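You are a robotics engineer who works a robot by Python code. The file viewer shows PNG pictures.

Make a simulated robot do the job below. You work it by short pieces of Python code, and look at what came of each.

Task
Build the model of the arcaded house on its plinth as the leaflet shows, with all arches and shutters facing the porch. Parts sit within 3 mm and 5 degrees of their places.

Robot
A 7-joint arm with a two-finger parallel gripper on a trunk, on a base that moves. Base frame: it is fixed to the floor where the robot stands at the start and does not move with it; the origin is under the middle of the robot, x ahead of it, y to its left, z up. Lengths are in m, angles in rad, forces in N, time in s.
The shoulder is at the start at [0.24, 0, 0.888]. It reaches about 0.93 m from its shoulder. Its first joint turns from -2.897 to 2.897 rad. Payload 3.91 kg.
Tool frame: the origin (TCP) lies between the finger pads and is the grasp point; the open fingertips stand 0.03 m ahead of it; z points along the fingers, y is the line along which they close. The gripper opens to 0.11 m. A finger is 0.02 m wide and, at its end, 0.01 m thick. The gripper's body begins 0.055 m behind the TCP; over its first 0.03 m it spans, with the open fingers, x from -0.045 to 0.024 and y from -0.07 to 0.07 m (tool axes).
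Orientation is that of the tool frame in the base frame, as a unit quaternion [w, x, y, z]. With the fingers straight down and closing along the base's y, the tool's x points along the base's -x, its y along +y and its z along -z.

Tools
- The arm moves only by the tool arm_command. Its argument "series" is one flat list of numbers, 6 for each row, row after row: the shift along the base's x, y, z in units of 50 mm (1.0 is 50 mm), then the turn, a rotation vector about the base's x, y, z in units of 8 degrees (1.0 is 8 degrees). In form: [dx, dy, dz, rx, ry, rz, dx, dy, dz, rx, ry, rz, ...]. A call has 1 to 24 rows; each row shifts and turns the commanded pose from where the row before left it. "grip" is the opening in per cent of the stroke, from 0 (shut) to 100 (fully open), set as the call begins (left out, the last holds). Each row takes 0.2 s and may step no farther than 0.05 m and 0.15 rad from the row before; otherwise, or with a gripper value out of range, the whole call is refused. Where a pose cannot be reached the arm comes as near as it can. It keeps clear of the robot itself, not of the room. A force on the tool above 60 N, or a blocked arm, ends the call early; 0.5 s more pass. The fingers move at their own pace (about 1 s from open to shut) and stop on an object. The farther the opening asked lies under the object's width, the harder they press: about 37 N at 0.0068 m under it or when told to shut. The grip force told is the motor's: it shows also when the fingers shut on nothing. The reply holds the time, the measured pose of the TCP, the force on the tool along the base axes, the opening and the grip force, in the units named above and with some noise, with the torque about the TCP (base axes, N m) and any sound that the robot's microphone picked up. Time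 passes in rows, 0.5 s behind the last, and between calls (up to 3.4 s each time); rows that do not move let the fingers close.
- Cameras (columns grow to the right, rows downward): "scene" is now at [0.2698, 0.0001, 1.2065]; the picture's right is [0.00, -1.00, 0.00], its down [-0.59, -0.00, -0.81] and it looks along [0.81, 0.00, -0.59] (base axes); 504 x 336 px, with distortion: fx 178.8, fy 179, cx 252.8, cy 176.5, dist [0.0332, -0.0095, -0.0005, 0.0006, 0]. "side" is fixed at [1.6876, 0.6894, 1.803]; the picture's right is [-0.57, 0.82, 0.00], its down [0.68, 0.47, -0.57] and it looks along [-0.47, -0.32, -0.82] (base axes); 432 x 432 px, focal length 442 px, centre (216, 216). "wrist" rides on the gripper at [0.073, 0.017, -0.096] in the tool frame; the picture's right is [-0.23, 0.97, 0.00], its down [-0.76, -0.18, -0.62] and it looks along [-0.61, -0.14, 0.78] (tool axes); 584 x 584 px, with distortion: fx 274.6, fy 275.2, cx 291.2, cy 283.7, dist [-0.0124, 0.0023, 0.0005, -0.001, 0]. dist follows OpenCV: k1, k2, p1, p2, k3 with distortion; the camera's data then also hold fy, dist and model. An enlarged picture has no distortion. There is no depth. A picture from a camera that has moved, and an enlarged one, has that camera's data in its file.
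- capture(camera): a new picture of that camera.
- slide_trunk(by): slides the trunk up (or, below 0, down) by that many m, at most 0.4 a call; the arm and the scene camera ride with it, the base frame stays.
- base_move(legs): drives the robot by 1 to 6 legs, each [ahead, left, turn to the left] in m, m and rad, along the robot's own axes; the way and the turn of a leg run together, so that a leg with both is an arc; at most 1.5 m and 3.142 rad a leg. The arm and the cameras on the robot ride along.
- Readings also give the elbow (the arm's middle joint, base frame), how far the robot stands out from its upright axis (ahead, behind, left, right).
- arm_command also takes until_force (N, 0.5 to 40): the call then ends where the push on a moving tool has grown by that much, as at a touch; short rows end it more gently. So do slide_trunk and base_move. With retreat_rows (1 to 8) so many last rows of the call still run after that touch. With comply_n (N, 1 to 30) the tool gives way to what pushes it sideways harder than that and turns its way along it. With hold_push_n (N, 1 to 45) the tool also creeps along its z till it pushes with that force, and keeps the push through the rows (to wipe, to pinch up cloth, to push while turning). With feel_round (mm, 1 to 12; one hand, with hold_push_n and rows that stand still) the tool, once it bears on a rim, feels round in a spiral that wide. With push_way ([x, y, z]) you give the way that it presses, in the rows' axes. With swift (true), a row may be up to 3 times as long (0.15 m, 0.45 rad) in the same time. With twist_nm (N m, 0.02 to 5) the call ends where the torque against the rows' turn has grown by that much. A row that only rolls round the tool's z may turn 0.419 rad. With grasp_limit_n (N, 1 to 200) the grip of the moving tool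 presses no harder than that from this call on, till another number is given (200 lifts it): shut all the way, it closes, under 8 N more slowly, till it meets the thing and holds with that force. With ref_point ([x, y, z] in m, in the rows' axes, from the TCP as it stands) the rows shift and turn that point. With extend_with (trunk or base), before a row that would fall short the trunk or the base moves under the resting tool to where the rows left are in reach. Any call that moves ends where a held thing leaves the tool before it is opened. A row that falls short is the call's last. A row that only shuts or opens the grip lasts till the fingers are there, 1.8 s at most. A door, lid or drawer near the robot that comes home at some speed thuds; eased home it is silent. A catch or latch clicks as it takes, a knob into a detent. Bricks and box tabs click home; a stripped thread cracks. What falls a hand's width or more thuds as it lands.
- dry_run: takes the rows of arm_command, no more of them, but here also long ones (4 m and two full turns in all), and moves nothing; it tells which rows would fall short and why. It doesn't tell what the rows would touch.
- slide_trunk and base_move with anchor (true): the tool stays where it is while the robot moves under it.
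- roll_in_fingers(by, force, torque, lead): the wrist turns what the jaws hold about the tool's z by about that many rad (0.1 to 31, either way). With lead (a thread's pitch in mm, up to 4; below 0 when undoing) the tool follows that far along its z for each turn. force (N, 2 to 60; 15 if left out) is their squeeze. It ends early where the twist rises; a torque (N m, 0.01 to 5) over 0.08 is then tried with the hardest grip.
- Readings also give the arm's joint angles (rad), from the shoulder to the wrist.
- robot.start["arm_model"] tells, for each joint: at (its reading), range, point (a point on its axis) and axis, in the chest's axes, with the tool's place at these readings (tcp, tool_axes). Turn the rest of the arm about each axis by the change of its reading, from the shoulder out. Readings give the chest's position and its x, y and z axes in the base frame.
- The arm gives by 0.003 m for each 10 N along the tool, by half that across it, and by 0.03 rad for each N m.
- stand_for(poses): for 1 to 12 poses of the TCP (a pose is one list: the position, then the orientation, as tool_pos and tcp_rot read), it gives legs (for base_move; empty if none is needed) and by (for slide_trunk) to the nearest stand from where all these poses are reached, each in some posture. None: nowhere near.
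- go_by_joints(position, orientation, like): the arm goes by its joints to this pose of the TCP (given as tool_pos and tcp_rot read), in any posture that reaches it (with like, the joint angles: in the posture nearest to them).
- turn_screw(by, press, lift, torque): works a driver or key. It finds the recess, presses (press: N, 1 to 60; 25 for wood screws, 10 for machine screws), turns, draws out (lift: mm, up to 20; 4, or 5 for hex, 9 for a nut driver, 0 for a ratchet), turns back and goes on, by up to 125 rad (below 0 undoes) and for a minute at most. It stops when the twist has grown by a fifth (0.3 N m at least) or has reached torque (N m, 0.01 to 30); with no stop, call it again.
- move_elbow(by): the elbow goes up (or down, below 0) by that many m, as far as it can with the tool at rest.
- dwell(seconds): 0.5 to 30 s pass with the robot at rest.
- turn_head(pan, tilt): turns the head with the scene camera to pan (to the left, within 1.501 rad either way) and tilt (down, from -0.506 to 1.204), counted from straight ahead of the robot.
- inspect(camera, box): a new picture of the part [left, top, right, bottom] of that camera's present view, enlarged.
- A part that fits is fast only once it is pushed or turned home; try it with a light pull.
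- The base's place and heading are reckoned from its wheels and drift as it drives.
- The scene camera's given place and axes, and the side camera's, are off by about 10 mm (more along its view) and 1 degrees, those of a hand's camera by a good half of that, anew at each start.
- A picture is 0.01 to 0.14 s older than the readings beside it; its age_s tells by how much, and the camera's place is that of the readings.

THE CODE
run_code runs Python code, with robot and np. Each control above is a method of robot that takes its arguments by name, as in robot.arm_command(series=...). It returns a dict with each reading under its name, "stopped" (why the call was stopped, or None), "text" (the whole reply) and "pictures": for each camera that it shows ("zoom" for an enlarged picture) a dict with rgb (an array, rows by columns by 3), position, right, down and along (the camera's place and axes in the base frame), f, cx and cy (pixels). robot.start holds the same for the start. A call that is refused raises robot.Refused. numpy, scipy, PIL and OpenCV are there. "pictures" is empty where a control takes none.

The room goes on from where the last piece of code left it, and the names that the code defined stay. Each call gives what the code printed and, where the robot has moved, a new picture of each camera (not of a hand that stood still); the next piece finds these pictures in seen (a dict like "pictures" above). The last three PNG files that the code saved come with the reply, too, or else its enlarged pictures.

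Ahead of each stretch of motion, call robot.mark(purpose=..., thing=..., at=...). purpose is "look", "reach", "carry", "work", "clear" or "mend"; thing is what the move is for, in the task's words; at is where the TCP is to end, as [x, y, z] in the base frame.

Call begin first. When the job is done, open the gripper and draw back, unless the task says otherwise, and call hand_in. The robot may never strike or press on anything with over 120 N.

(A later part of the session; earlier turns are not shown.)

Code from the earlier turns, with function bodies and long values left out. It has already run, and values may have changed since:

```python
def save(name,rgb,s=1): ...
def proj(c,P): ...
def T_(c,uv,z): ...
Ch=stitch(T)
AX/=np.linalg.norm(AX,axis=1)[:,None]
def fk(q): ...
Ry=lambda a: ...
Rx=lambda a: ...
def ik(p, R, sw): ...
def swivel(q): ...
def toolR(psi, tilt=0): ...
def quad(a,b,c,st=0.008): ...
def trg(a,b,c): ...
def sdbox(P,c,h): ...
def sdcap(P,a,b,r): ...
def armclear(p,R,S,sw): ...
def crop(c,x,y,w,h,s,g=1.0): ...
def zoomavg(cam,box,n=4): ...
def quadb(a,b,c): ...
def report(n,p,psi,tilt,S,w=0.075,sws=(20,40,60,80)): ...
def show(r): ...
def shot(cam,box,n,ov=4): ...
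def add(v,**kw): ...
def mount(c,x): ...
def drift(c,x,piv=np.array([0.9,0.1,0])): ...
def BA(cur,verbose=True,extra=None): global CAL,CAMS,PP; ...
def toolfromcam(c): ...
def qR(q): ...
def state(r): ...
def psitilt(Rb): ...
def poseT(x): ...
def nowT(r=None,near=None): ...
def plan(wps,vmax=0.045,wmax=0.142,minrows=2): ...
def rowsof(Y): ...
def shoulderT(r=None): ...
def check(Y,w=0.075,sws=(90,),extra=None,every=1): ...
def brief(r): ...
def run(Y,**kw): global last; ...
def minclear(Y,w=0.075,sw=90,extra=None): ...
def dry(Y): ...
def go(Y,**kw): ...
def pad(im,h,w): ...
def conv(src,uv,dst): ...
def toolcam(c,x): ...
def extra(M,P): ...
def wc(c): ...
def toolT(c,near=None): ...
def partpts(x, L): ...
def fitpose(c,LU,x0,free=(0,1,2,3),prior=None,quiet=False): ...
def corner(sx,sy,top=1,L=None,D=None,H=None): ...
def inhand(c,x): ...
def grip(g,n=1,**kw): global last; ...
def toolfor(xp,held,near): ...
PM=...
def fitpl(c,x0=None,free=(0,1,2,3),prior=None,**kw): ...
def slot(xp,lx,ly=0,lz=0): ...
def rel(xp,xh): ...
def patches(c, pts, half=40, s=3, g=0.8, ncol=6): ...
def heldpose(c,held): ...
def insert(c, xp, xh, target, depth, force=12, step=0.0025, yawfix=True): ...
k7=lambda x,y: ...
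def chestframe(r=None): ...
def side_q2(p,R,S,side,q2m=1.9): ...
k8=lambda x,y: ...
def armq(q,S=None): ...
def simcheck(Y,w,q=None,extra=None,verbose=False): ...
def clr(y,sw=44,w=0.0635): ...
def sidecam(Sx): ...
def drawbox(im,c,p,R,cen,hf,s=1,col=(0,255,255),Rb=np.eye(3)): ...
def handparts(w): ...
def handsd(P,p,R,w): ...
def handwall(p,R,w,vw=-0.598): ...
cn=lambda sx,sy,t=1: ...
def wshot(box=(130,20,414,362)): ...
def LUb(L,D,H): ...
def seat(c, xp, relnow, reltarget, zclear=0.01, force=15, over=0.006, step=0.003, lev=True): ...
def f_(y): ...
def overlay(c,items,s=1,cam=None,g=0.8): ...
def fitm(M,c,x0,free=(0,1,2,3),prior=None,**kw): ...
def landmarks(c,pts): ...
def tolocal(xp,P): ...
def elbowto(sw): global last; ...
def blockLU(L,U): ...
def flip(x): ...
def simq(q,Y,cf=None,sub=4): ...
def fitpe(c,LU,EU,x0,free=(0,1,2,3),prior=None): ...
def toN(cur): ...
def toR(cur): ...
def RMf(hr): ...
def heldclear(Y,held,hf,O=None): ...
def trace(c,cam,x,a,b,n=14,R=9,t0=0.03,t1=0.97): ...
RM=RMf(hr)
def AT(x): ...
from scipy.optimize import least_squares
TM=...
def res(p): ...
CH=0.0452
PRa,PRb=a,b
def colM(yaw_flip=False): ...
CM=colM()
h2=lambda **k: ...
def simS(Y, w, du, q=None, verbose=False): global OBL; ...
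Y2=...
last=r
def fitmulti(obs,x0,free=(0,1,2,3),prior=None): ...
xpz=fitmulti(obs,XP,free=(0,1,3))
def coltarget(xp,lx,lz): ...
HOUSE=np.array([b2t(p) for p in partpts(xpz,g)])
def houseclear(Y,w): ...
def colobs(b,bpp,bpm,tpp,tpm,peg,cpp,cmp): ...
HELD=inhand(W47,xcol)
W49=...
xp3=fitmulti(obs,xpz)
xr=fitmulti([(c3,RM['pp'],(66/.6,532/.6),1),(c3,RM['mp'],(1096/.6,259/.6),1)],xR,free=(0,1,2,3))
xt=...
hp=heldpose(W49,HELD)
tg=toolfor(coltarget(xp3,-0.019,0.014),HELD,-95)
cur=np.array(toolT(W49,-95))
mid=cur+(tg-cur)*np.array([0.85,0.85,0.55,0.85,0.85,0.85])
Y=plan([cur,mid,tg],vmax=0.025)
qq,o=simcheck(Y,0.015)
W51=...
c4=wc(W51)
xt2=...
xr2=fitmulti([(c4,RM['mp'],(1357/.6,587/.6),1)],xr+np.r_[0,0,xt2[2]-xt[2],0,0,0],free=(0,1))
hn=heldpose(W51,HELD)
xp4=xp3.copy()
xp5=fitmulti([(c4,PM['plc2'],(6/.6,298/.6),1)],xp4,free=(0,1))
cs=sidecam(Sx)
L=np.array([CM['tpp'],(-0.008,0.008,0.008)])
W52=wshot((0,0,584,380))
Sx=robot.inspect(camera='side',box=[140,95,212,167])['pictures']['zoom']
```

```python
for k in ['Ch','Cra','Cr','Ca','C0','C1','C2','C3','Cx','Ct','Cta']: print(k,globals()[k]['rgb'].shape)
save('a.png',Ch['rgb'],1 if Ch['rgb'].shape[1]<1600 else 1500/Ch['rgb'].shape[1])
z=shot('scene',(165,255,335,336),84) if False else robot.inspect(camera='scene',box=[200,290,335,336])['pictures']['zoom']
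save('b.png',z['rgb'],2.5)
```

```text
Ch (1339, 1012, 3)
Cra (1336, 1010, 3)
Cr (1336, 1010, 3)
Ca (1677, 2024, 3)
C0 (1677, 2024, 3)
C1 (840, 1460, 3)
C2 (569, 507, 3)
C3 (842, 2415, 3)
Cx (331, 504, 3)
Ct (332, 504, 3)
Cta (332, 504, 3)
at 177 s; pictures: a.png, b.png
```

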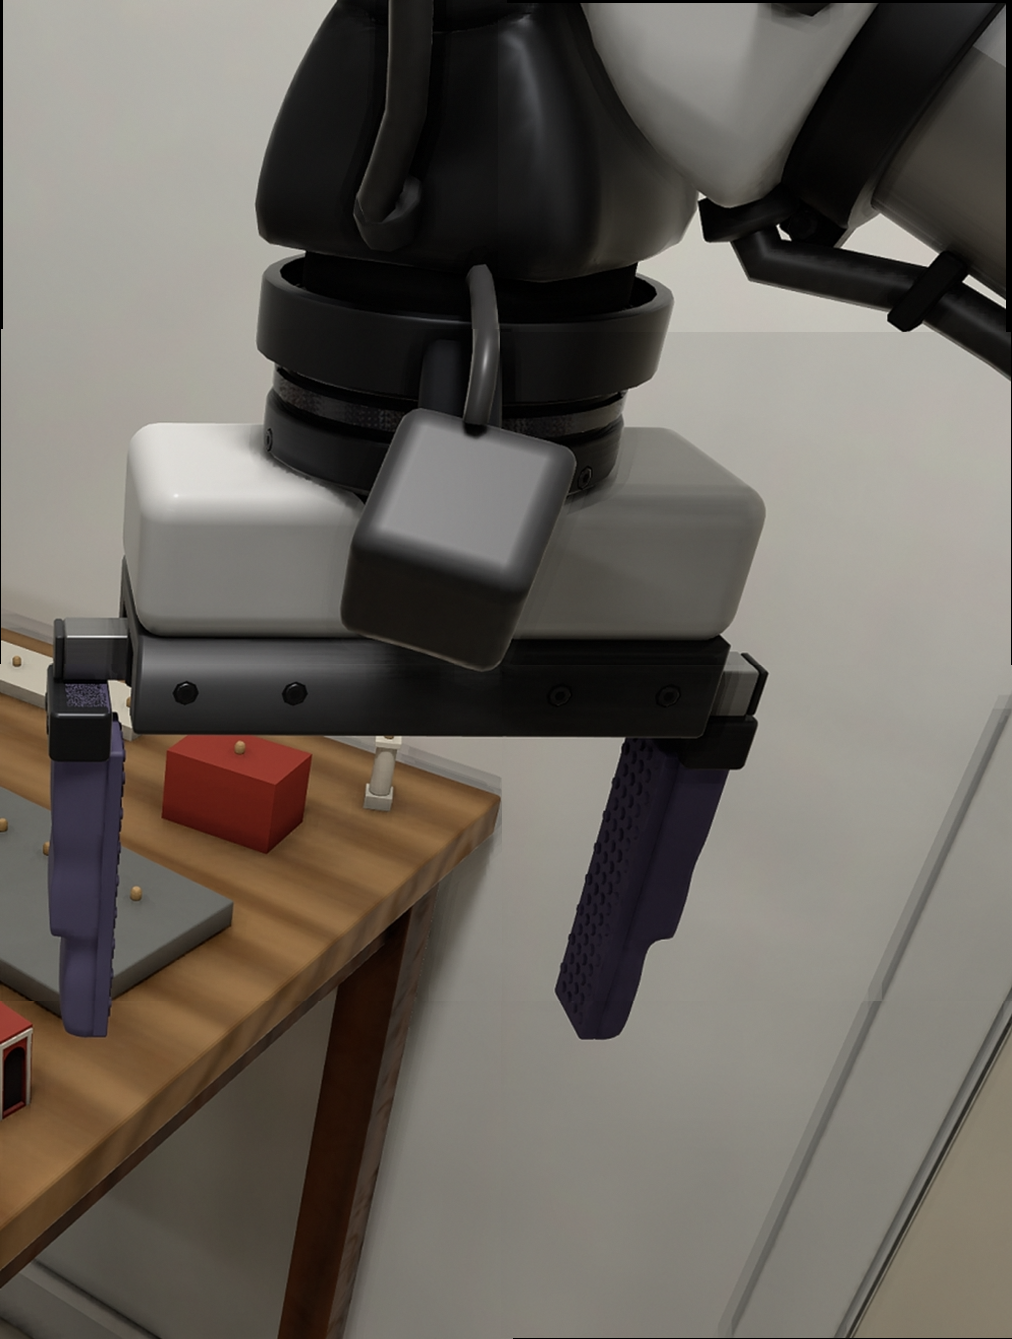

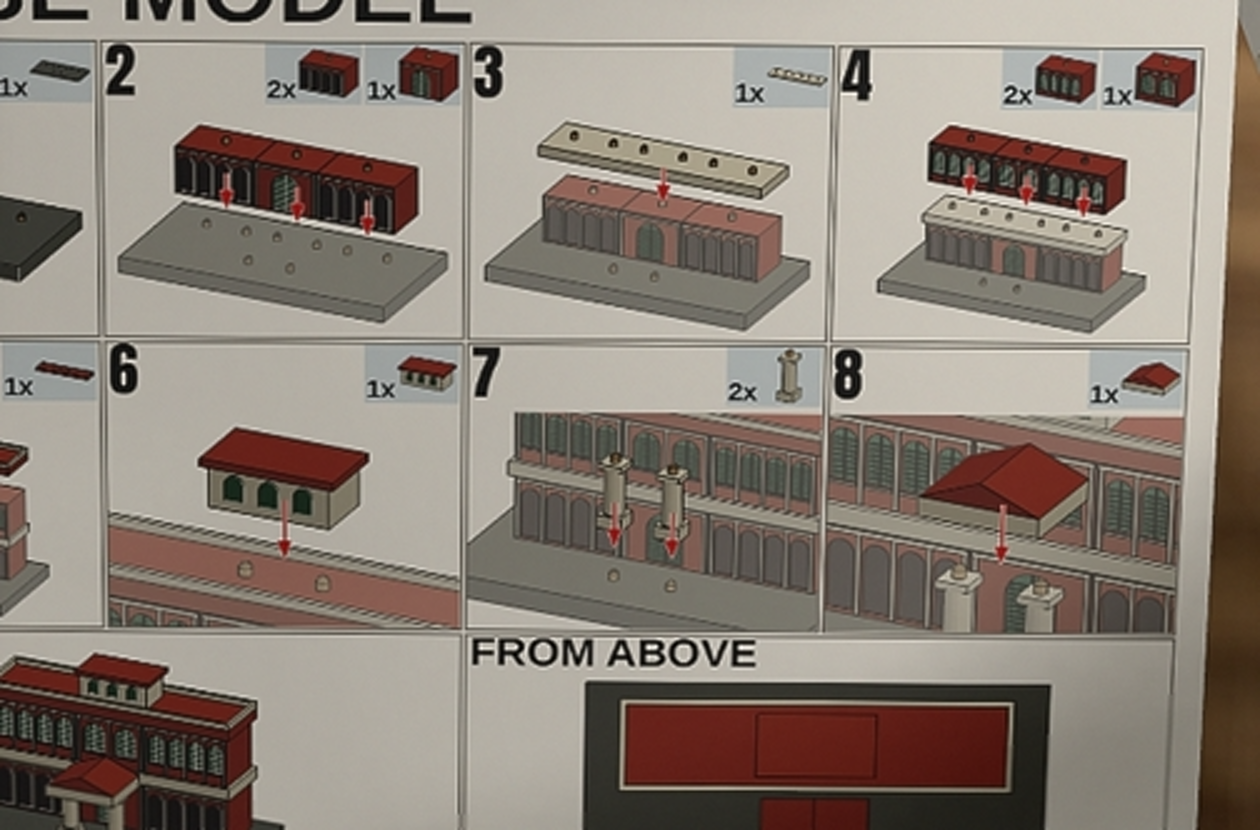

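```python
cs=sidecam(PRb)
top=[(207,358),(431,184),(685,485),(458,667)]
print([T_(cs,(u/2,v/2),0.7795+0.008).round(4) for u,v in top])
for h in (0.016,0.018,0.020,0.022): print(h,[T_(cs,(u/2,v/2),0.7795+h).round(4) for u,v in [(351,488),(578,311)]])
PT=np.array([T_(cs,(u/2,v/2),0.7795+0.008) for u,v in top]); print(PT.mean(0),[np.linalg.norm(PT[i]-PT[(i+1)%4]).round(4) for i in range(4)],[np.degrees(np.arctan2(*(PT[(i+1)%4]-PT[i])[1::-1])).round(1) for i in range(4)])
cur=(np.array(toolT(W52,-95))+np.array(nowT(near=-95)))/2; cur[5]=0; cur=cur[:5]
pr=PT.mean(0)
Y=plan([cur,[cur[0],cur[1],0.905,cur[3],2],[0.19,-0.28,0.965,-94,1],[0.36,-0.29,1.0,-90,0],[0.53,-0.275,1.02,-85,0],[0.612,-0.22,1.03,-80,0],[0.68,-0.12,1.01,-76,0],[0.83,-0.06,0.95,-72,0],[0.975,-0.06,0.885,-70,0],[pr[0],pr[1],0.85,-70,0]])
qq,o=simcheck(Y,0.075,verbose=True); print(houseclear(Y,0.075)[:14])
Y2=plan([Y[-1][:5],[pr[0],pr[1],0.812,-70,0]]); qq2,o2=simcheck(Y2,0.075,q=qq[-1])
```

```text
[array([ 0.9808, -0.1094,  0.7875]), array([ 0.9648, -0.0646,  0.7875]), array([ 1.0173, -0.0458,  0.7875]), array([ 1.0331, -0.0907,  0.7875])]
0.016 [array([ 1.0061, -0.0983,  0.7955]), array([ 0.9904, -0.0535,  0.7955])]
0.018 [array([ 1.0064, -0.099 ,  0.7975]), array([ 0.9908, -0.0543,  0.7975])]
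0.02 [array([ 1.0068, -0.0996,  0.7995]), array([ 0.9911, -0.055 ,  0.7995])]
0.022 [array([ 1.0071, -0.1003,  0.8015]), array([ 0.9915, -0.0558,  0.8015])]
[ 0.999  -0.0776  0.7875] [np.float64(0.0476), np.float64(0.0558), np.float64(0.0475), np.float64(0.0556)] [np.float64(109.7), np.float64(19.7), np.float64(-70.6), np.float64(-160.3)]
Traceback (most recent call last):
  File "code146", line 9, in <module>
    qq,o=simcheck(Y,0.075,verbose=True); print(houseclear(Y,0.075)[:14])
         ~~~~~~~~^^^^^^^^^^^^^^^^^^^^^^
  File "code43", line 13, in simcheck
    qq=simq(last['joint angles'] if q is None else q,Y); O=OBL if extra is None else np.vstack([OBL,extra]); out=[]
  File "code73", line 3, in simq
    p0,R0,_,_=fk(q); pa,Ra=poseT(Y[0]); off=p0-cR.T@(pa-cp)
              ~~^^^
  File "code11", line 13, in fk
    pts.append(R@PT[i]+t);axs.append(R@AX[i])
                 ~~^^^
IndexError: index 4 is out of bounds for axis 0 with size 4
at 177 s; pictures: none, as the robot has not moved
```

```python
PRT=PT.copy()
am=robot.start['arm_model']; print(type(am)); print(am if len(str(am))<2500 else str(am)[:2500]); print(type(AX),np.array(AX)); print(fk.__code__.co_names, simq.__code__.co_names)
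```

```text
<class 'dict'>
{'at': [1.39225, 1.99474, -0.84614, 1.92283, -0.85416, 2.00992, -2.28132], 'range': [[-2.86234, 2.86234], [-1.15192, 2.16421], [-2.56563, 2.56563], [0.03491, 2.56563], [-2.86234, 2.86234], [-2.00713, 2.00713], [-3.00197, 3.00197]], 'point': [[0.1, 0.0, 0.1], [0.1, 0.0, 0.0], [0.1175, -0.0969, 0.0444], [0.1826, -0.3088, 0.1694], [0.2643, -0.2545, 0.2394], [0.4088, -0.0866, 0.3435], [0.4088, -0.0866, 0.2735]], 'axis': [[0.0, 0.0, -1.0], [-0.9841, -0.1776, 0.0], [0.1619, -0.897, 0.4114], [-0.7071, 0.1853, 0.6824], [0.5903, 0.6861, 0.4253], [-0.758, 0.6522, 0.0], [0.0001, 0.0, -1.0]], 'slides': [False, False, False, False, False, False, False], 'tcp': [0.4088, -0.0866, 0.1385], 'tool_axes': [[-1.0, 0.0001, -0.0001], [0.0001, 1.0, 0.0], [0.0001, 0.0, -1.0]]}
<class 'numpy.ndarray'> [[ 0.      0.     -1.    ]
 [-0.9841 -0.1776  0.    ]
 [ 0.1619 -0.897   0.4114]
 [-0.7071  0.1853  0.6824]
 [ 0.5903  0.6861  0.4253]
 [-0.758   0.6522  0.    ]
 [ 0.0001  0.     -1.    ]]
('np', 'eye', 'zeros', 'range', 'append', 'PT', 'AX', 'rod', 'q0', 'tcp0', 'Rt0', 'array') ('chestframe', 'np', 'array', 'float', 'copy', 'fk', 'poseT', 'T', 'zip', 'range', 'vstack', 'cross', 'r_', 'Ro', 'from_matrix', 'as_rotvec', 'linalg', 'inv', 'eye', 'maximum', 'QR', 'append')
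at 177 s; pictures: none, as the robot has not moved
```

```python
PT=np.array(am['point'],float)
p0,R0,_,_=fk(np.array(last['joint angles'])); cp=np.array(last['chest position']); cR=np.array(last['chest axes']).T
print(cp+cR@p0,last['tool_pos'])
qq,o=simcheck(Y,0.075,verbose=True); print(houseclear(Y,0.075)[:14])
Y2=plan([Y[-1][:5],[pr[0],pr[1],0.812,-70,0]]); qq2,o2=simcheck(Y2,0.075,q=qq[-1])
```

```text
[0.9248 0.0063 0.8619] [0.9244, 0.006, 0.863]
[  0.162  -0.284   0.863 -94.334   1.87 ] [ 60.4 208.   25.   68.1   0.4] [ 1.32  1.77 -1.96  2.   -1.52  1.16  0.71]
[  0.162  -0.284   0.894 -94.334   1.997] [ 69.9 207.8  47.9  68.1   0.4] [ 1.34  1.81 -1.9   2.02 -1.46  1.2   0.69]
[  0.169  -0.283   0.936 -94.249   1.646] [ 61.5 210.3  81.2  68.    0.3] [ 1.37  1.87 -1.82  2.05 -1.38  1.24  0.7 ]
[  0.197  -0.28    0.969 -93.894   0.9  ] [ 57.2 214.  107.4  68.4   0.3] [ 1.36  1.91 -1.74  2.1  -1.33  1.28  0.75]
[  0.239  -0.283   0.982 -93.037   0.49 ] [ 59.6 211.7 119.9  69.7   0.3] [ 1.29  1.91 -1.69  2.13 -1.33  1.3   0.85]
[  0.282  -0.286   0.99  -92.004   0.219] [ 63.2 208.4 128.3  70.8   0.3] [ 1.2   1.91 -1.66  2.15 -1.32  1.32  0.95]
[  0.325  -0.289   0.995 -90.903   0.05 ] [ 66.4 205.5 135.5  71.6   0.3] [ 1.1   1.9  -1.64  2.15 -1.32  1.34  1.04]
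[  0.369  -0.29    1.001 -89.774   0.   ] [ 68.3 204.3 142.6  72.2   0.3] [ 0.99  1.9  -1.62  2.13 -1.32  1.36  1.12]
[  0.412  -0.288   1.007 -88.671   0.   ] [ 67.8 205.4 148.3  72.7   0.3] [ 0.88  1.89 -1.61  2.11 -1.31  1.37  1.19]
[  0.456  -0.285   1.012 -87.515   0.   ] [ 65.6 208.4 150.8  73.2   0.3] [ 0.76  1.89 -1.6   2.09 -1.3   1.39  1.26]
[  0.499  -0.28    1.016 -86.175   0.   ] [ 62.2 213.2 144.1  73.5   0.3] [ 0.64  1.89 -1.6   2.05 -1.3   1.4   1.32]
[  0.542  -0.272   1.022 -84.441   0.   ] [ 58.3 221.1 139.1  73.9   0.3] [ 0.53  1.89 -1.59  2.01 -1.29  1.42  1.37]
[  0.579  -0.25    1.027 -82.169   0.   ] [ 49.8 242.9 137.3  74.1   0.3] [ 0.43  1.89 -1.58  2.   -1.28  1.43  1.42]
[  0.612  -0.22    1.03  -80.017   0.   ] [ 44.9 271.9 135.9  74.3   0.3] [ 0.34  1.89 -1.57  2.01 -1.28  1.44  1.49]
[  0.637  -0.185   1.026 -78.411   0.   ] [ 44.5 307.4 134.2  74.4   0.3] [ 0.26  1.89 -1.57  2.04 -1.28  1.43  1.58]
[  0.658  -0.147   1.019 -77.094   0.   ] [ 65.2 345.2 132.1  74.2   0.3] [ 0.17  1.88 -1.58  2.08 -1.3   1.41  1.67]
[  0.686  -0.116   1.008 -75.76    0.   ] [ 97.4 376.4 128.9  74.    0.3] [ 0.06  1.87 -1.61  2.07 -1.32  1.4   1.74]
[  0.722  -0.093   0.995 -74.562   0.   ] [111.3 398.7 124.2  74.    0.3] [-0.07  1.85 -1.65  2.01 -1.34  1.39  1.78]
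[  0.759  -0.076   0.98  -73.54    0.   ] [118.9 416.5 117.9  74.2   0.3] [-0.19  1.83 -1.69  1.92 -1.37  1.38  1.8 ]
[  0.798  -0.064   0.964 -72.638   0.   ] [121.3 428.6 109.8  74.7   0.4] [-0.31  1.79 -1.73  1.8  -1.39  1.37  1.78]
[  0.838  -0.06    0.947 -71.855   0.   ] [115.9 432.3  99.5  75.3   0.4] [-0.42  1.75 -1.76  1.66 -1.4   1.37  1.74]
[  0.879  -0.06    0.932 -71.131   0.   ] [108.  432.4  88.   76.    0.5] [-0.53  1.71 -1.78  1.48 -1.41  1.38  1.67]
[  0.92   -0.06    0.916 -70.494   0.   ] [ 99.9 432.5  79.2  76.7   0.5] [-0.65  1.66 -1.8   1.29 -1.42  1.38  1.58]
[  0.96   -0.06    0.897 -70.061   0.   ] [ 89.9 432.6  83.6  77.4   0.6] [-0.78  1.6  -1.81  1.05 -1.42  1.38  1.48]
[  0.99   -0.067   0.867 -70.      0.   ] [ 68.9 425.2  99.3  78.    0.6] [-0.9   1.53 -1.81  0.79 -1.42  1.37  1.35]
[  0.999  -0.078   0.85  -70.      0.   ] [ 51.5 415.  110.6  78.3   0.6] [-0.97  1.49 -1.81  0.64 -1.42  1.37  1.26]
rows 25 min hand 45 wall 204 arm 25 sw 68..78 end 78 limit 0.25 q end [-0.97  1.49 -1.81  0.64 -1.42  1.37  1.26]
[ 9. 13. 15. 19. 24. 33. 34. 37. 39. 48. 56. 59. 64. 76.]
rows 2 min hand 34 wall 415 arm 111 sw 78..78 end 78 limit 0.51 q end [-1.01  1.43 -1.82  0.55 -1.43  1.32  1.22]
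at 177 s; pictures: none, as the robot has not moved
```

```python
robot.mark(purpose='clear',thing='column',at=AT([cur[0],cur[1],0.905]))
rows=[0,0,0.05,0,0,0]+[0]*6*4+[0,0,0.35,0,0,0]+[0,0,0.55,0,0,0]
last=robot.arm_command(series=[float(v) for v in rows],grip=24); brief(last)
Sx=robot.inspect(camera='side',box=[140,95,212,167])['pictures']['zoom']; save('b.png',Sx['rgb'],2)
cur=np.array(nowT(near=-95))[:5]
Y=plan([cur,[0.19,-0.28,0.965,-94,1],[0.36,-0.29,1.0,-90,0],[0.53,-0.275,1.02,-85,0],[0.612,-0.22,1.03,-80,0],[0.68,-0.12,1.01,-76,0],[0.83,-0.06,0.95,-72,0],[0.975,-0.06,0.885,-70.3,0],[pr[0],pr[1],0.85,-70.3,0]],vmax=0.047)
qq,o=simcheck(Y,0.075); print(len(Y),houseclear(Y,0.075)[:10],Y[:4].round(3))
```

```text
stopped: None | t 178.8 T [  0.1611  -0.2838   0.9069 -95.0086   1.8515  -0.0255] F [-0.5, -0.6, -0.2] tq [0.03, 0.02, -0.02] w 0.027 0.1 
 q [ 1.353  1.834 -1.876  2.025 -1.431  1.213  0.698] sw 68 shoulder [0.3281 0.1144 1.1583]
  > joints allow a turn about the tool's z of: [2.443, -3.665]
rows 23 min hand 41 wall 204 arm 58 sw 68..78 end 78 limit 0.25 q end [-0.97  1.49 -1.81  0.63 -1.42  1.37  1.27]
24 [17. 21. 25. 33. 35. 38. 41. 53. 57. 60.] [[  0.161  -0.284   0.907 -95.009   1.852   0.   ]
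 [  0.171  -0.281   0.937 -94.61    1.436   0.   ]
 [  0.201  -0.28    0.971 -93.697   0.862   0.   ]
 [  0.244  -0.283   0.983 -92.649   0.461   0.   ]]
at 179 s; pictures: scene, wrist, side, b.png
```

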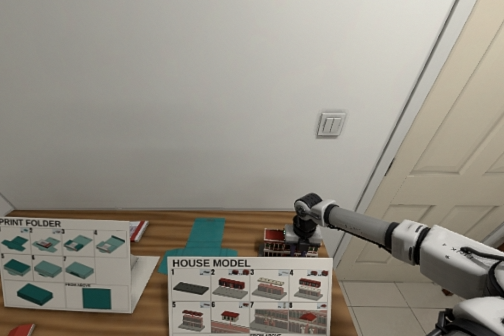

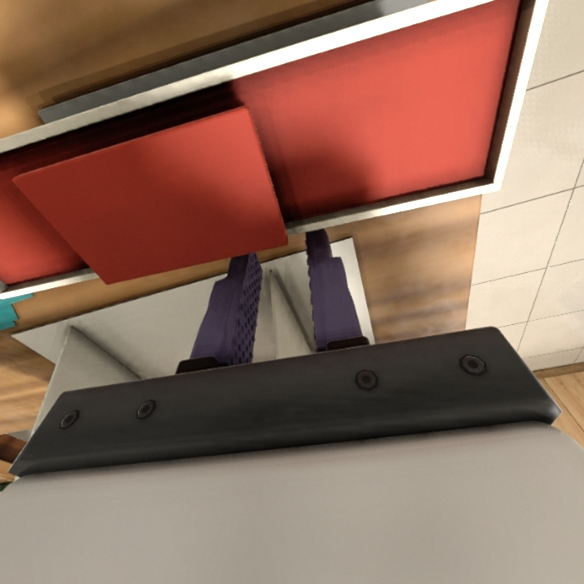

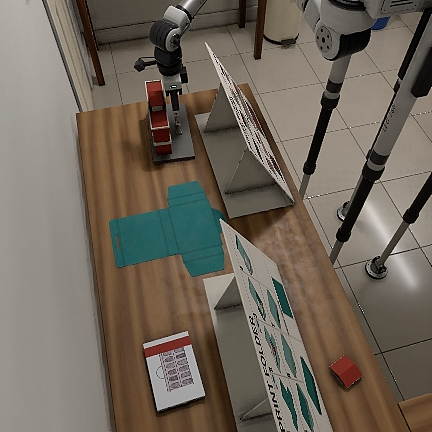

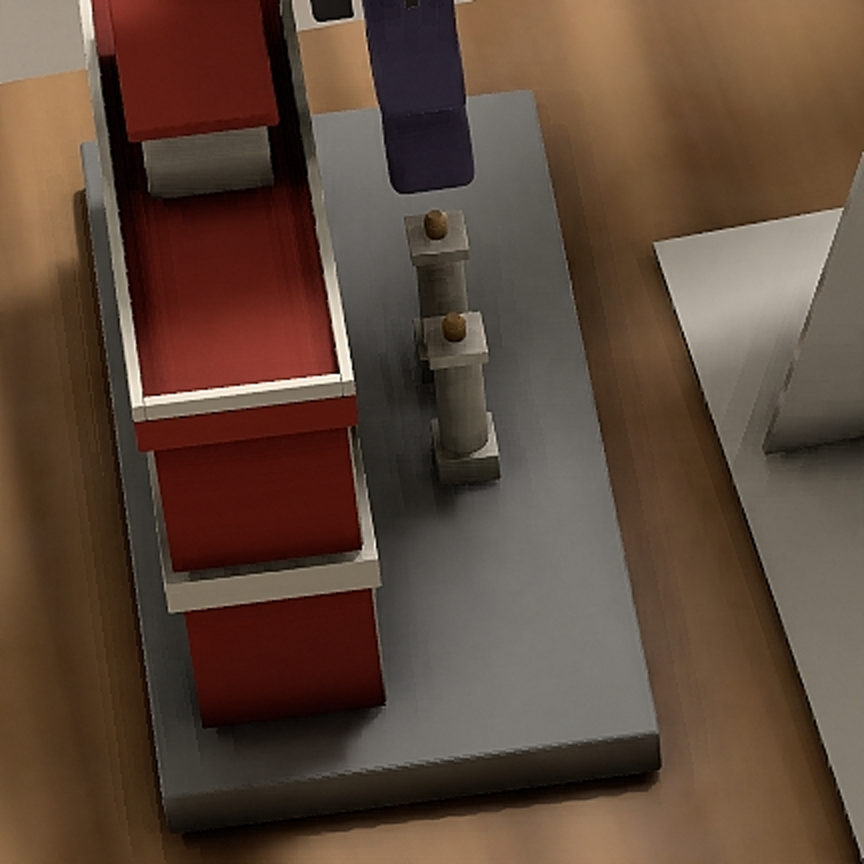

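```python
robot.mark(purpose='reach',thing='porch roof',at=AT([pr[0],pr[1],0.812]))
go(Y,grip=70)
W53=wshot((190,130,400,340)); save('a.png',W53['rgb']); print(toolT(W53,-70),W53['rgb'].shape)
```

```text
stopped: None | t 184.5 T [  1.0013  -0.0787   0.8498 -70.1116   0.3587   0.0523] F [-0.3, 0.6, 1.0] tq [0.03, -0.03, 0.02] w 0.0774 0.1 
 q [-0.983  1.497 -1.836  0.609 -1.386  1.36   1.246] sw 77 shoulder [0.3263 0.1147 1.16  ]
  > joints allow a turn about the tool's z of: [1.745, -4.189]
[  1.0003  -0.0771   0.8489 -69.9811   0.3606   0.0893] (848, 1159, 3)
at 185 s; pictures: scene, wrist, side, a.png
```

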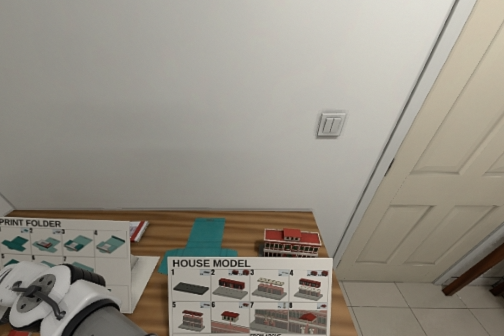

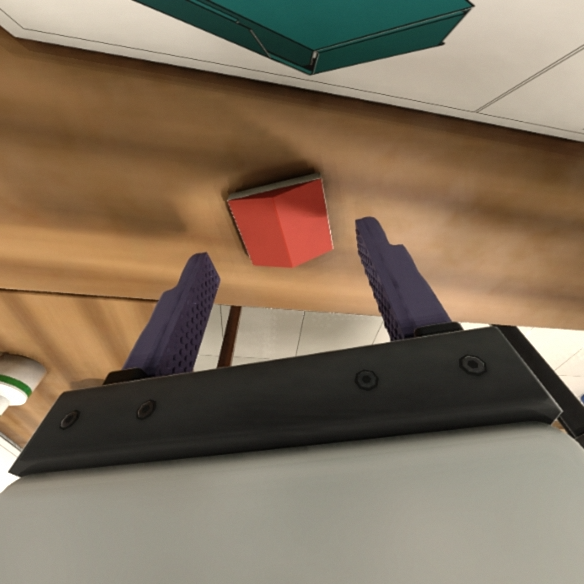

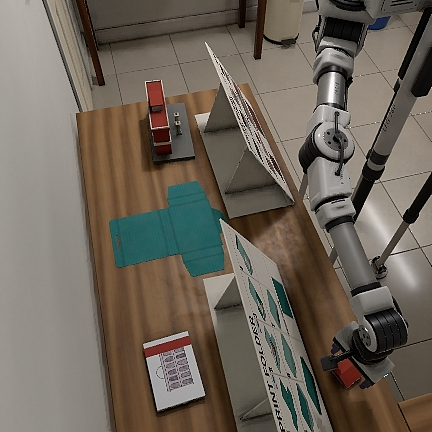

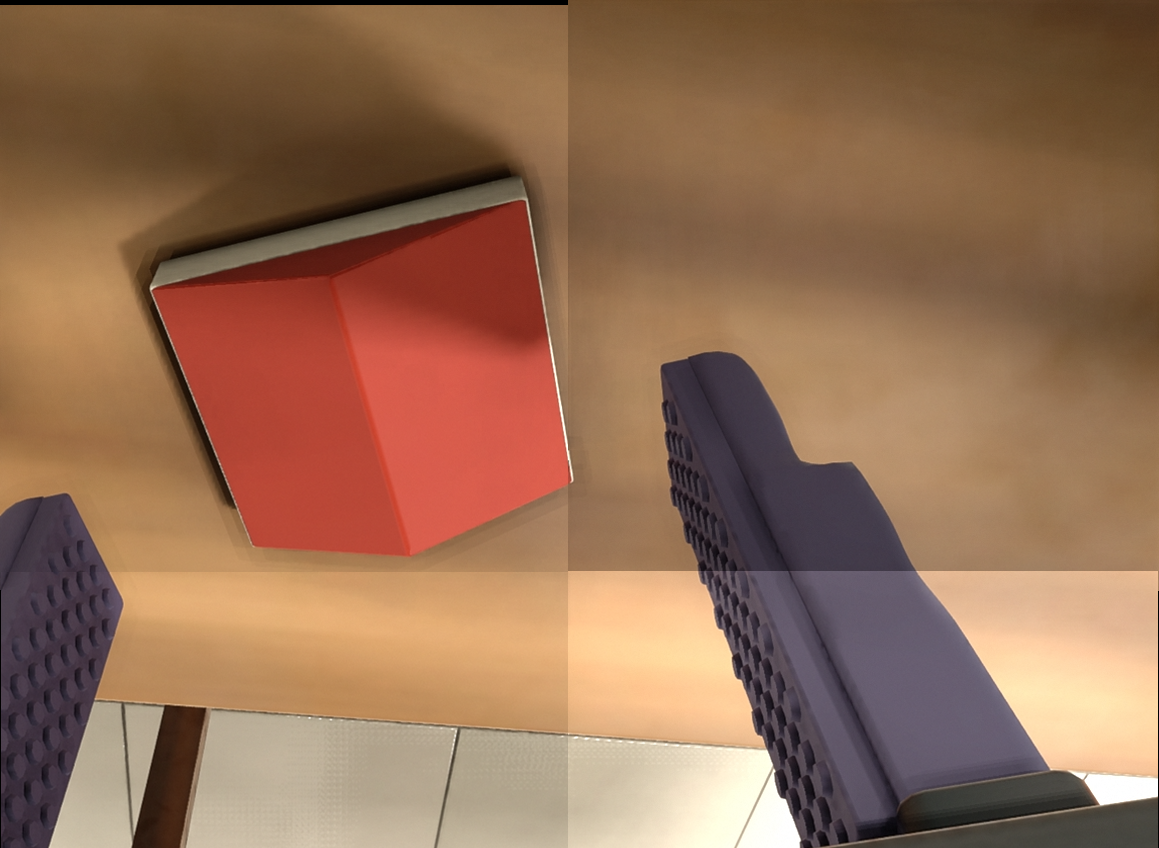

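```python
def prM(Lx,Ly,hf,hr): return {'pp':(Lx/2,Ly/2,hf),'pm':(Lx/2,-Ly/2,hf),'mp':(-Lx/2,Ly/2,hf),'mm':(-Lx/2,-Ly/2,hf),'bpp':(Lx/2,Ly/2,0),'bpm':(Lx/2,-Ly/2,0),'rf':(Lx/2-0.0004,0,hr),'rb':(-Lx/2+0.0004,0,hr)}
pk=dict(pp=(149,290),pm=(527,199),mp=(251,547),mm=(573.5,482),bpp=(160,262),bpm=(521,176),rf=(332,278),rb=(410,555.5))
c=wc(W53)
def f(p):
    M=prM(*p[3:]); x=np.array([p[0],p[1],0.7795,p[2],0,0])
    return np.concatenate([proj(c,partpts(x,np.array([M[k]])))[0]-np.array(v) for k,v in pk.items()])
s=least_squares(f,[0.999,-0.0776,-70,0.047,0.055,0.008,0.02],x_scale=[.001,.001,1,.001,.001,.001,.001]); print(s.x.round(4),s.fun.round(1))
print(nowT(near=-70),toolT(W53,-70))
save('p.png',patches(W53,pk))
```

```text
[  1.0002  -0.0764 -70.2435   0.0476   0.056    0.0101   0.0217] [-0.  -1.2  0.7 -0.3  0.7  0.3  0.   0.9  0.4  0.5  0.2 -0.5 -1.2  1.5 -0.5 -1.3]
[  1.0013  -0.0787   0.8498 -70.1116   0.3587   0.0523] [  1.0003  -0.0771   0.8489 -69.9811   0.3606   0.0893]
at 185 s; pictures: p.png
```

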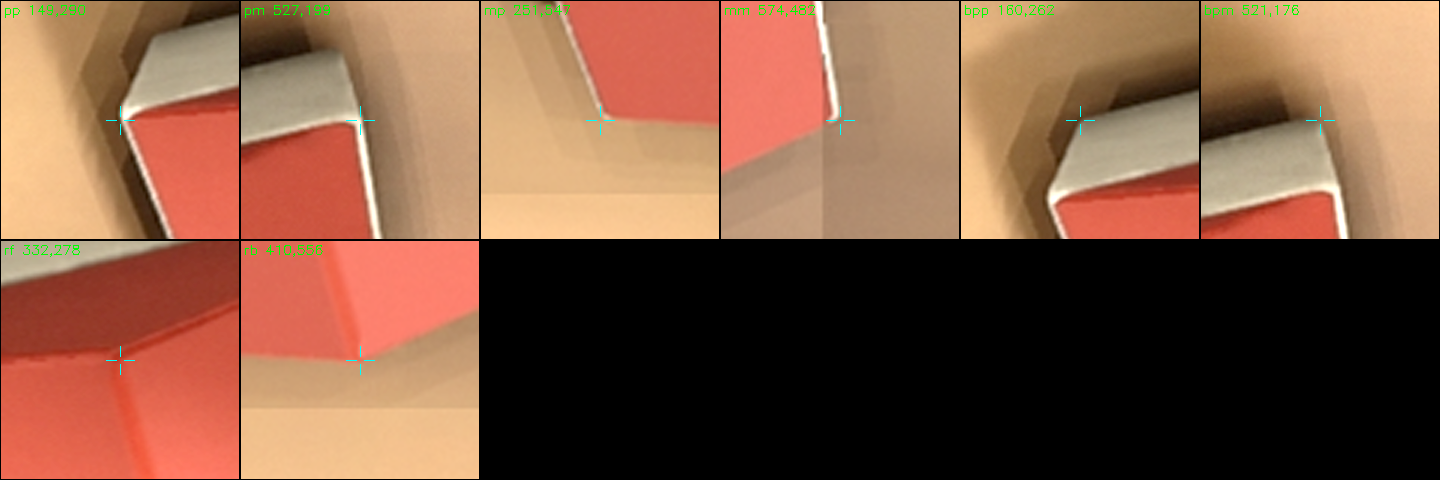

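```python
PRM=prM(0.0476,0.056,0.010,0.0217)
xpr=np.array([1.0002,-0.0764,0.7795,-70.24,0,0])
cur=np.array(toolT(W53,-70)); cur[2]=0.8493
tgt=np.array([xpr[0],xpr[1],0.812,xpr[3],0,0]); m=tgt.copy(); m[2]=0.828
Y=plan([cur,m,tgt],vmax=0.02); qq,o=simcheck(Y,0.0774)
go(Y)
grip(0)
W54=wshot((180,160,390,370)); save('a.png',W54['rgb']); print(toolT(W54,-70))
print({k:(proj(wc(W54),partpts(xpr,np.array([PRM[k]])))[0]).round(0) for k in PRM})
```

```text
rows 3 min hand 35 wall 415 arm 115 sw 77..77 end 77 limit 0.49 q end [-1.02  1.44 -1.85  0.53 -1.4   1.32  1.21]
stopped: None | t 185.6 T [  1.0001  -0.0775   0.8126 -69.9989  -0.1129   0.0201] F [0.7, -0.2, 0.3] tq [-0.01, 0.03, -0.01] w 0.0774 0.0 
 q [-1.021  1.436 -1.848  0.532 -1.4    1.314  1.216] sw 77 shoulder [0.3263 0.1147 1.16  ]
  > joints allow a turn about the tool's z of: [1.745, -4.189]
stopped: None | t 186.9 T [  1.0001  -0.0773   0.8125 -69.9989  -0.1129   0.0201] F [-0.1, -0.3, -0.1] tq [0.01, -0.01, -0.01] w 0.0554 36.8 
 q [-1.021  1.436 -1.848  0.534 -1.4    1.314  1.216] sw 77 shoulder [0.3263 0.1147 1.16  ]
  > mean force: [-0.16, -0.31, -0.01]
  > joints allow a turn about the tool's z of: [1.745, -4.189]
[  1.001   -0.0767   0.8123 -70.0313  -0.0727  -0.0905]
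{'pp': array([142., 287.]), 'pm': array([604., 183.]), 'mp': array([271., 570.]), 'mm': array([652., 500.]), 'bpp': array([158., 250.]), 'bpm': array([594., 150.]), 'rf': array([362., 287.]), 'rb': array([458., 591.])}
at 187 s; pictures: scene, wrist, side, a.png
```

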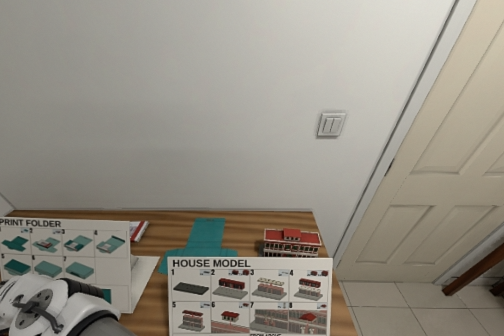

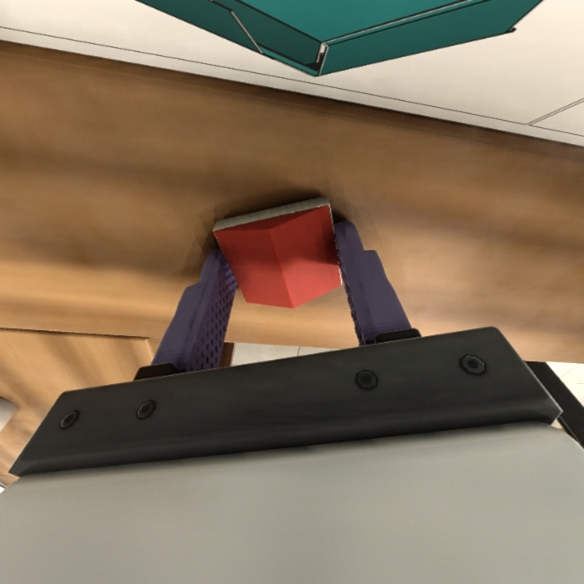

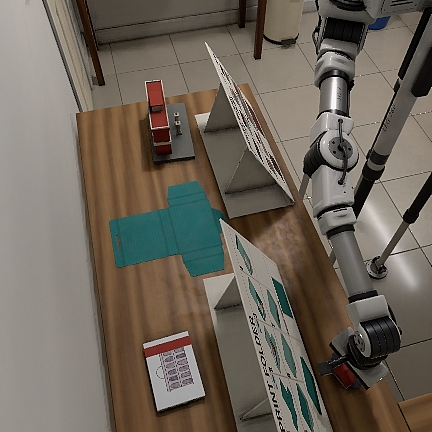

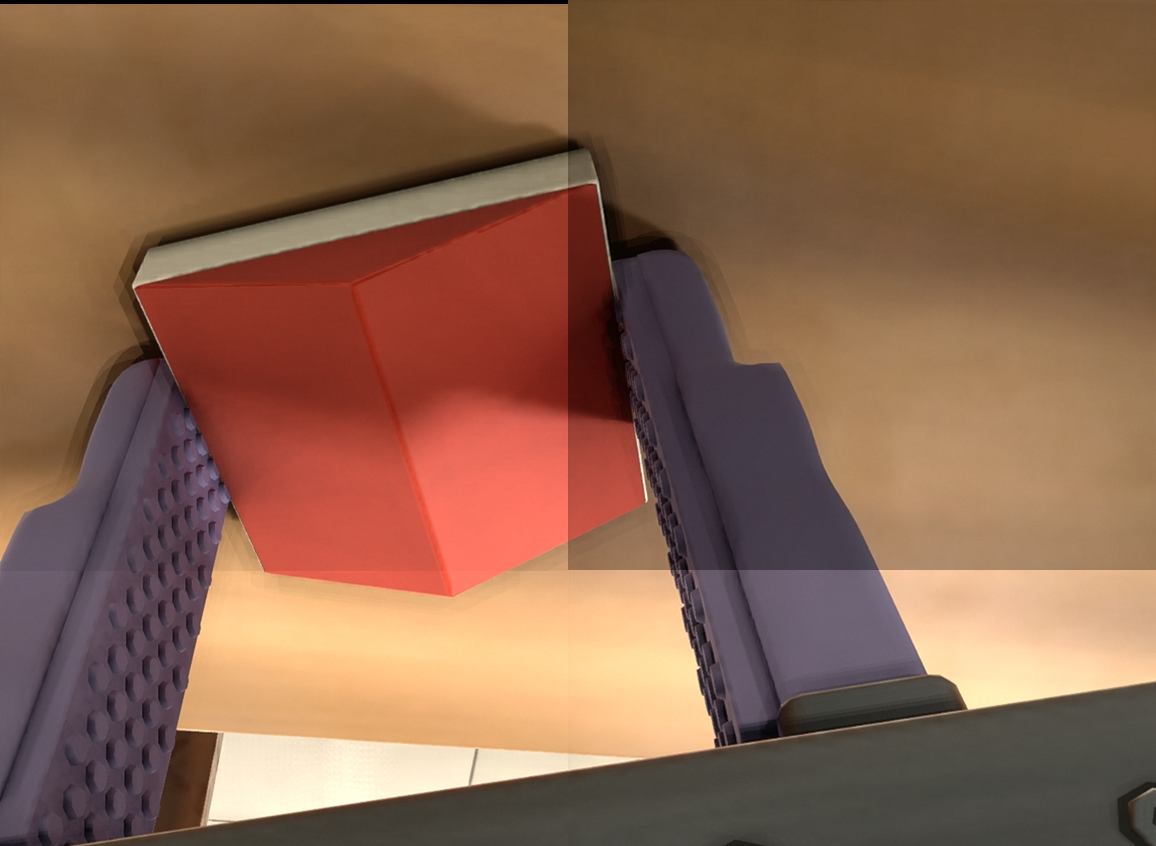

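```python
pk=dict(pp=(132,287),pm=(598,182),mp=(264,573),mm=(648,502),bpp=(149,249),bpm=(587,148),rf=(353,284),rb=(452,597))
xg=fitm(PRM,W54,xpr,free=(0,1,3),**pk); xg6=fitm(PRM,W54,xpr,free=(0,1,2,3,4,5),**pk)
HELD=inhand(W54,xg); print(HELD[0])
def prtarget(xp,ly,lz):
    s=np.r_[slot(xp,0,ly,lz),0,0]; s[3]-=90; return s
tg=toolfor(prtarget(xpz,0.054+0.016,CH+0.052),HELD,-95); print(tg)
cur=np.array(toolT(W54,-70))[:5]; cur[4]=0
Y=plan([cur,[cur[0],cur[1]+0.002,0.845,-70,0],[0.965,-0.06,0.89,-70,0],[0.83,-0.06,0.95,-72,0],[0.68,-0.12,1.005,-76,0],[0.612,-0.22,1.02,-80,0],[0.53,-0.278,1.0,-85,0],[0.36,-0.282,0.97,-92,0],[0.23,-0.272,0.945,-94.5,0],[tg[0],tg[1],tg[2],tg[3],0]],vmax=0.047)
qq,o=simcheck(Y,0.056,verbose=True); print(houseclear(Y,0.056)[-12:])
hb=(HELD[0]+HELD[1]@np.array([0,0,0.011]),HELD[1])
print(heldclear(Y,hb,(0.024,0.028,0.011)),heldclear(Y,hb,(0.024,0.028,0.011),HOUSE))
Y6=plan([tg,toolfor(prtarget(xpz,0.054,CH),HELD,-95)]); simcheck(Y6,0.056,q=qq[-1]); print(houseclear(Y6,0.056))
```

```text
fit [  1.0011  -0.0763   0.7795 -70.2257   0.       0.    ] res [ 2.5  0.  -2.1  0.7  1.  -2.7 -2.7 -2.   2.1  0.6 -0.8  1.3  0.7  3.1 -1.  -6.4]
fit [  1.0011  -0.0769   0.7808 -70.1943   0.5874   0.0288] res [-0.  -0.5 -0.2 -1.2 -0.3  1.3 -0.   1.2  0.1  0.6  1.   0.  -0.1  1.4 -0.5 -2.7]
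[-0.0003 -0.0002  0.0328]
[  0.1807  -0.2686   0.9256 -94.4591  -0.0727  -0.0905]
[  1.001  -0.077   0.812 -70.031   0.   ] [ 34.6 416.  117.1  76.7   0.5] [-1.02  1.44 -1.85  0.53 -1.4   1.31  1.22]
[  1.001  -0.075   0.844 -70.      0.   ] [ 51.8 417.8 113.6  76.6   0.6] [-0.98  1.49 -1.84  0.62 -1.4   1.35  1.26]
[  0.978  -0.063   0.879 -70.      0.   ] [ 80.  430.   93.4  75.9   0.6] [-0.85  1.58 -1.84  0.91 -1.4   1.36  1.41]
[  0.942  -0.06    0.905 -70.128   0.   ] [ 95.1 432.6  84.2  75.1   0.5] [-0.72  1.65 -1.83  1.17 -1.4   1.36  1.52]
[  0.901  -0.06    0.924 -70.689   0.   ] [104.4 432.5  89.5  74.2   0.5] [-0.59  1.7  -1.82  1.39 -1.39  1.35  1.62]
[  0.858  -0.06    0.939 -71.455   0.   ] [112.2 432.4 102.5  73.4   0.4] [-0.48  1.75 -1.8   1.58 -1.38  1.34  1.7 ]
[  0.816  -0.061   0.955 -72.267   0.   ] [119.7 431.6 114.1  72.6   0.4] [-0.37  1.8  -1.77  1.74 -1.37  1.34  1.76]
[  0.775  -0.07    0.972 -73.158   0.   ] [120.  422.5 123.5  71.9   0.3] [-0.25  1.84 -1.73  1.87 -1.35  1.34  1.79]
[  0.736  -0.086   0.987 -74.157   0.   ] [113.6 406.2 130.8  71.4   0.3] [-0.12  1.88 -1.69  1.98 -1.33  1.34  1.79]
[  0.698  -0.107   1.    -75.311   0.   ] [103.3 384.8 134.7  71.7   0.3] [ 0.01  1.9  -1.65  2.05 -1.31  1.35  1.76]
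[  0.665  -0.136   1.009 -76.69    0.   ] [ 76.4 356.4 135.   72.7   0.3] [ 0.14  1.9  -1.61  2.09 -1.3   1.38  1.7 ]
[  0.642  -0.174   1.016 -78.043   0.   ] [ 50.4 318.1 133.2  73.9   0.3] [ 0.23  1.88 -1.59  2.06 -1.3   1.41  1.61]
[  0.619  -0.212   1.02  -79.58    0.   ] [ 40.9 279.9 131.9  74.7   0.3] [ 0.31  1.87 -1.59  2.03 -1.3   1.42  1.52]
[  0.588  -0.244   1.016 -81.534   0.   ] [ 43.  247.9 130.4  75.1   0.3] [ 0.4   1.86 -1.59  2.01 -1.31  1.43  1.44]
[  0.553  -0.271   1.006 -83.724   0.   ] [ 52.3 221.6 127.6  75.4   0.3] [ 0.49  1.85 -1.61  2.   -1.34  1.42  1.38]
[  0.51   -0.279   0.996 -85.997   0.   ] [ 56.  214.1 128.4  75.5   0.3] [ 0.61  1.84 -1.62  2.05 -1.36  1.4   1.36]
[  0.466  -0.281   0.988 -88.104   0.   ] [ 57.8 213.1 128.8  75.4   0.3] [ 0.73  1.83 -1.63  2.1  -1.37  1.39  1.32]
[  0.421  -0.282   0.981 -89.981   0.   ] [ 59.2 212.8 123.   75.5   0.3] [ 0.85  1.82 -1.64  2.14 -1.39  1.38  1.27]
[  0.377  -0.282   0.973 -91.529   0.   ] [ 59.1 212.9 114.9  75.5   0.3] [ 0.97  1.81 -1.65  2.17 -1.41  1.37  1.21]
[  0.332  -0.281   0.965 -92.728   0.   ] [ 57.8 214.1 105.   75.6   0.4] [ 1.08  1.8  -1.67  2.18 -1.43  1.36  1.13]
[  0.288  -0.277   0.958 -93.809   0.   ] [ 53.7 218.3  94.5  75.6   0.4] [ 1.2   1.8  -1.68  2.19 -1.45  1.35  1.04]
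[  0.244  -0.273   0.949 -94.451   0.   ] [ 49.  222.9  82.8  75.6   0.4] [ 1.3   1.79 -1.71  2.18 -1.47  1.34  0.94]
[  0.201  -0.27    0.935 -94.492   0.   ] [ 45.9 226.1  67.7  75.5   0.4] [ 1.38  1.77 -1.74  2.15 -1.49  1.32  0.83]
[  0.181  -0.269   0.926 -94.459   0.   ] [ 45.3 227.4  58.5  75.5   0.4] [ 1.42  1.76 -1.76  2.13 -1.51  1.31  0.77]
rows 23 min hand 35 wall 213 arm 59 sw 71..77 end 75 limit 0.27 q end [ 1.42  1.76 -1.76  2.13 -1.51  1.31  0.77]
[94. 74. 56. 42. 38. 37. 36. 35. 34. 34. 33. 32.]
33 20
rows 3 min hand 45 wall 212 arm 20 sw 75..76 end 76 limit 0.41 q end [ 1.36  1.68 -1.86  2.05 -1.61  1.26  0.78]
[29. 26. 23. 18. 14. 12.]
at 187 s; pictures: none, as the robot has not moved
```

```python
fin=toolfor(prtarget(xpz,0.05405,CH),HELD,-95)
robot.mark(purpose='carry',thing='porch roof',at=AT(fin))
go(Y)
if last['stopped'] is None:
    qq,o=simcheck(plan([nowT(near=-95),fin]),0.056)
    if o[:,2].min()<21: elbowto(66)
    W55=wshot((170,130,400,360)); W56=wshot((0,0,584,260))
    save('a.png',W55['rgb']); save('c.png',W56['rgb'],0.6); print(toolT(W55,-95),W55['rgb'].shape)
```

```text
stopped: None | t 191.9 T [  0.1786  -0.2694   0.924  -94.603    0.0623  -0.1495] F [0.5, 0.1, -0.6] tq [-0.01, 0.01, -0.01] w 0.0554 37.0 
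 q [ 1.408  1.792 -1.787  2.121 -1.489  1.274  0.768] sw 73 shoulder [0.3282 0.1131 1.1602]
  > joints allow a turn about the tool's z of: [2.269, -3.665]
rows 2 min hand 47 wall 212 arm 26 sw 73..73 end 73 limit 0.37 q end [ 1.34  1.72 -1.89  2.05 -1.59  1.22  0.78]
[  0.1779  -0.2686   0.9248 -94.5713   0.0975  -0.1237] (927, 1157, 3)
at 192 s; pictures: scene, wrist, side, a.png, c.png
```

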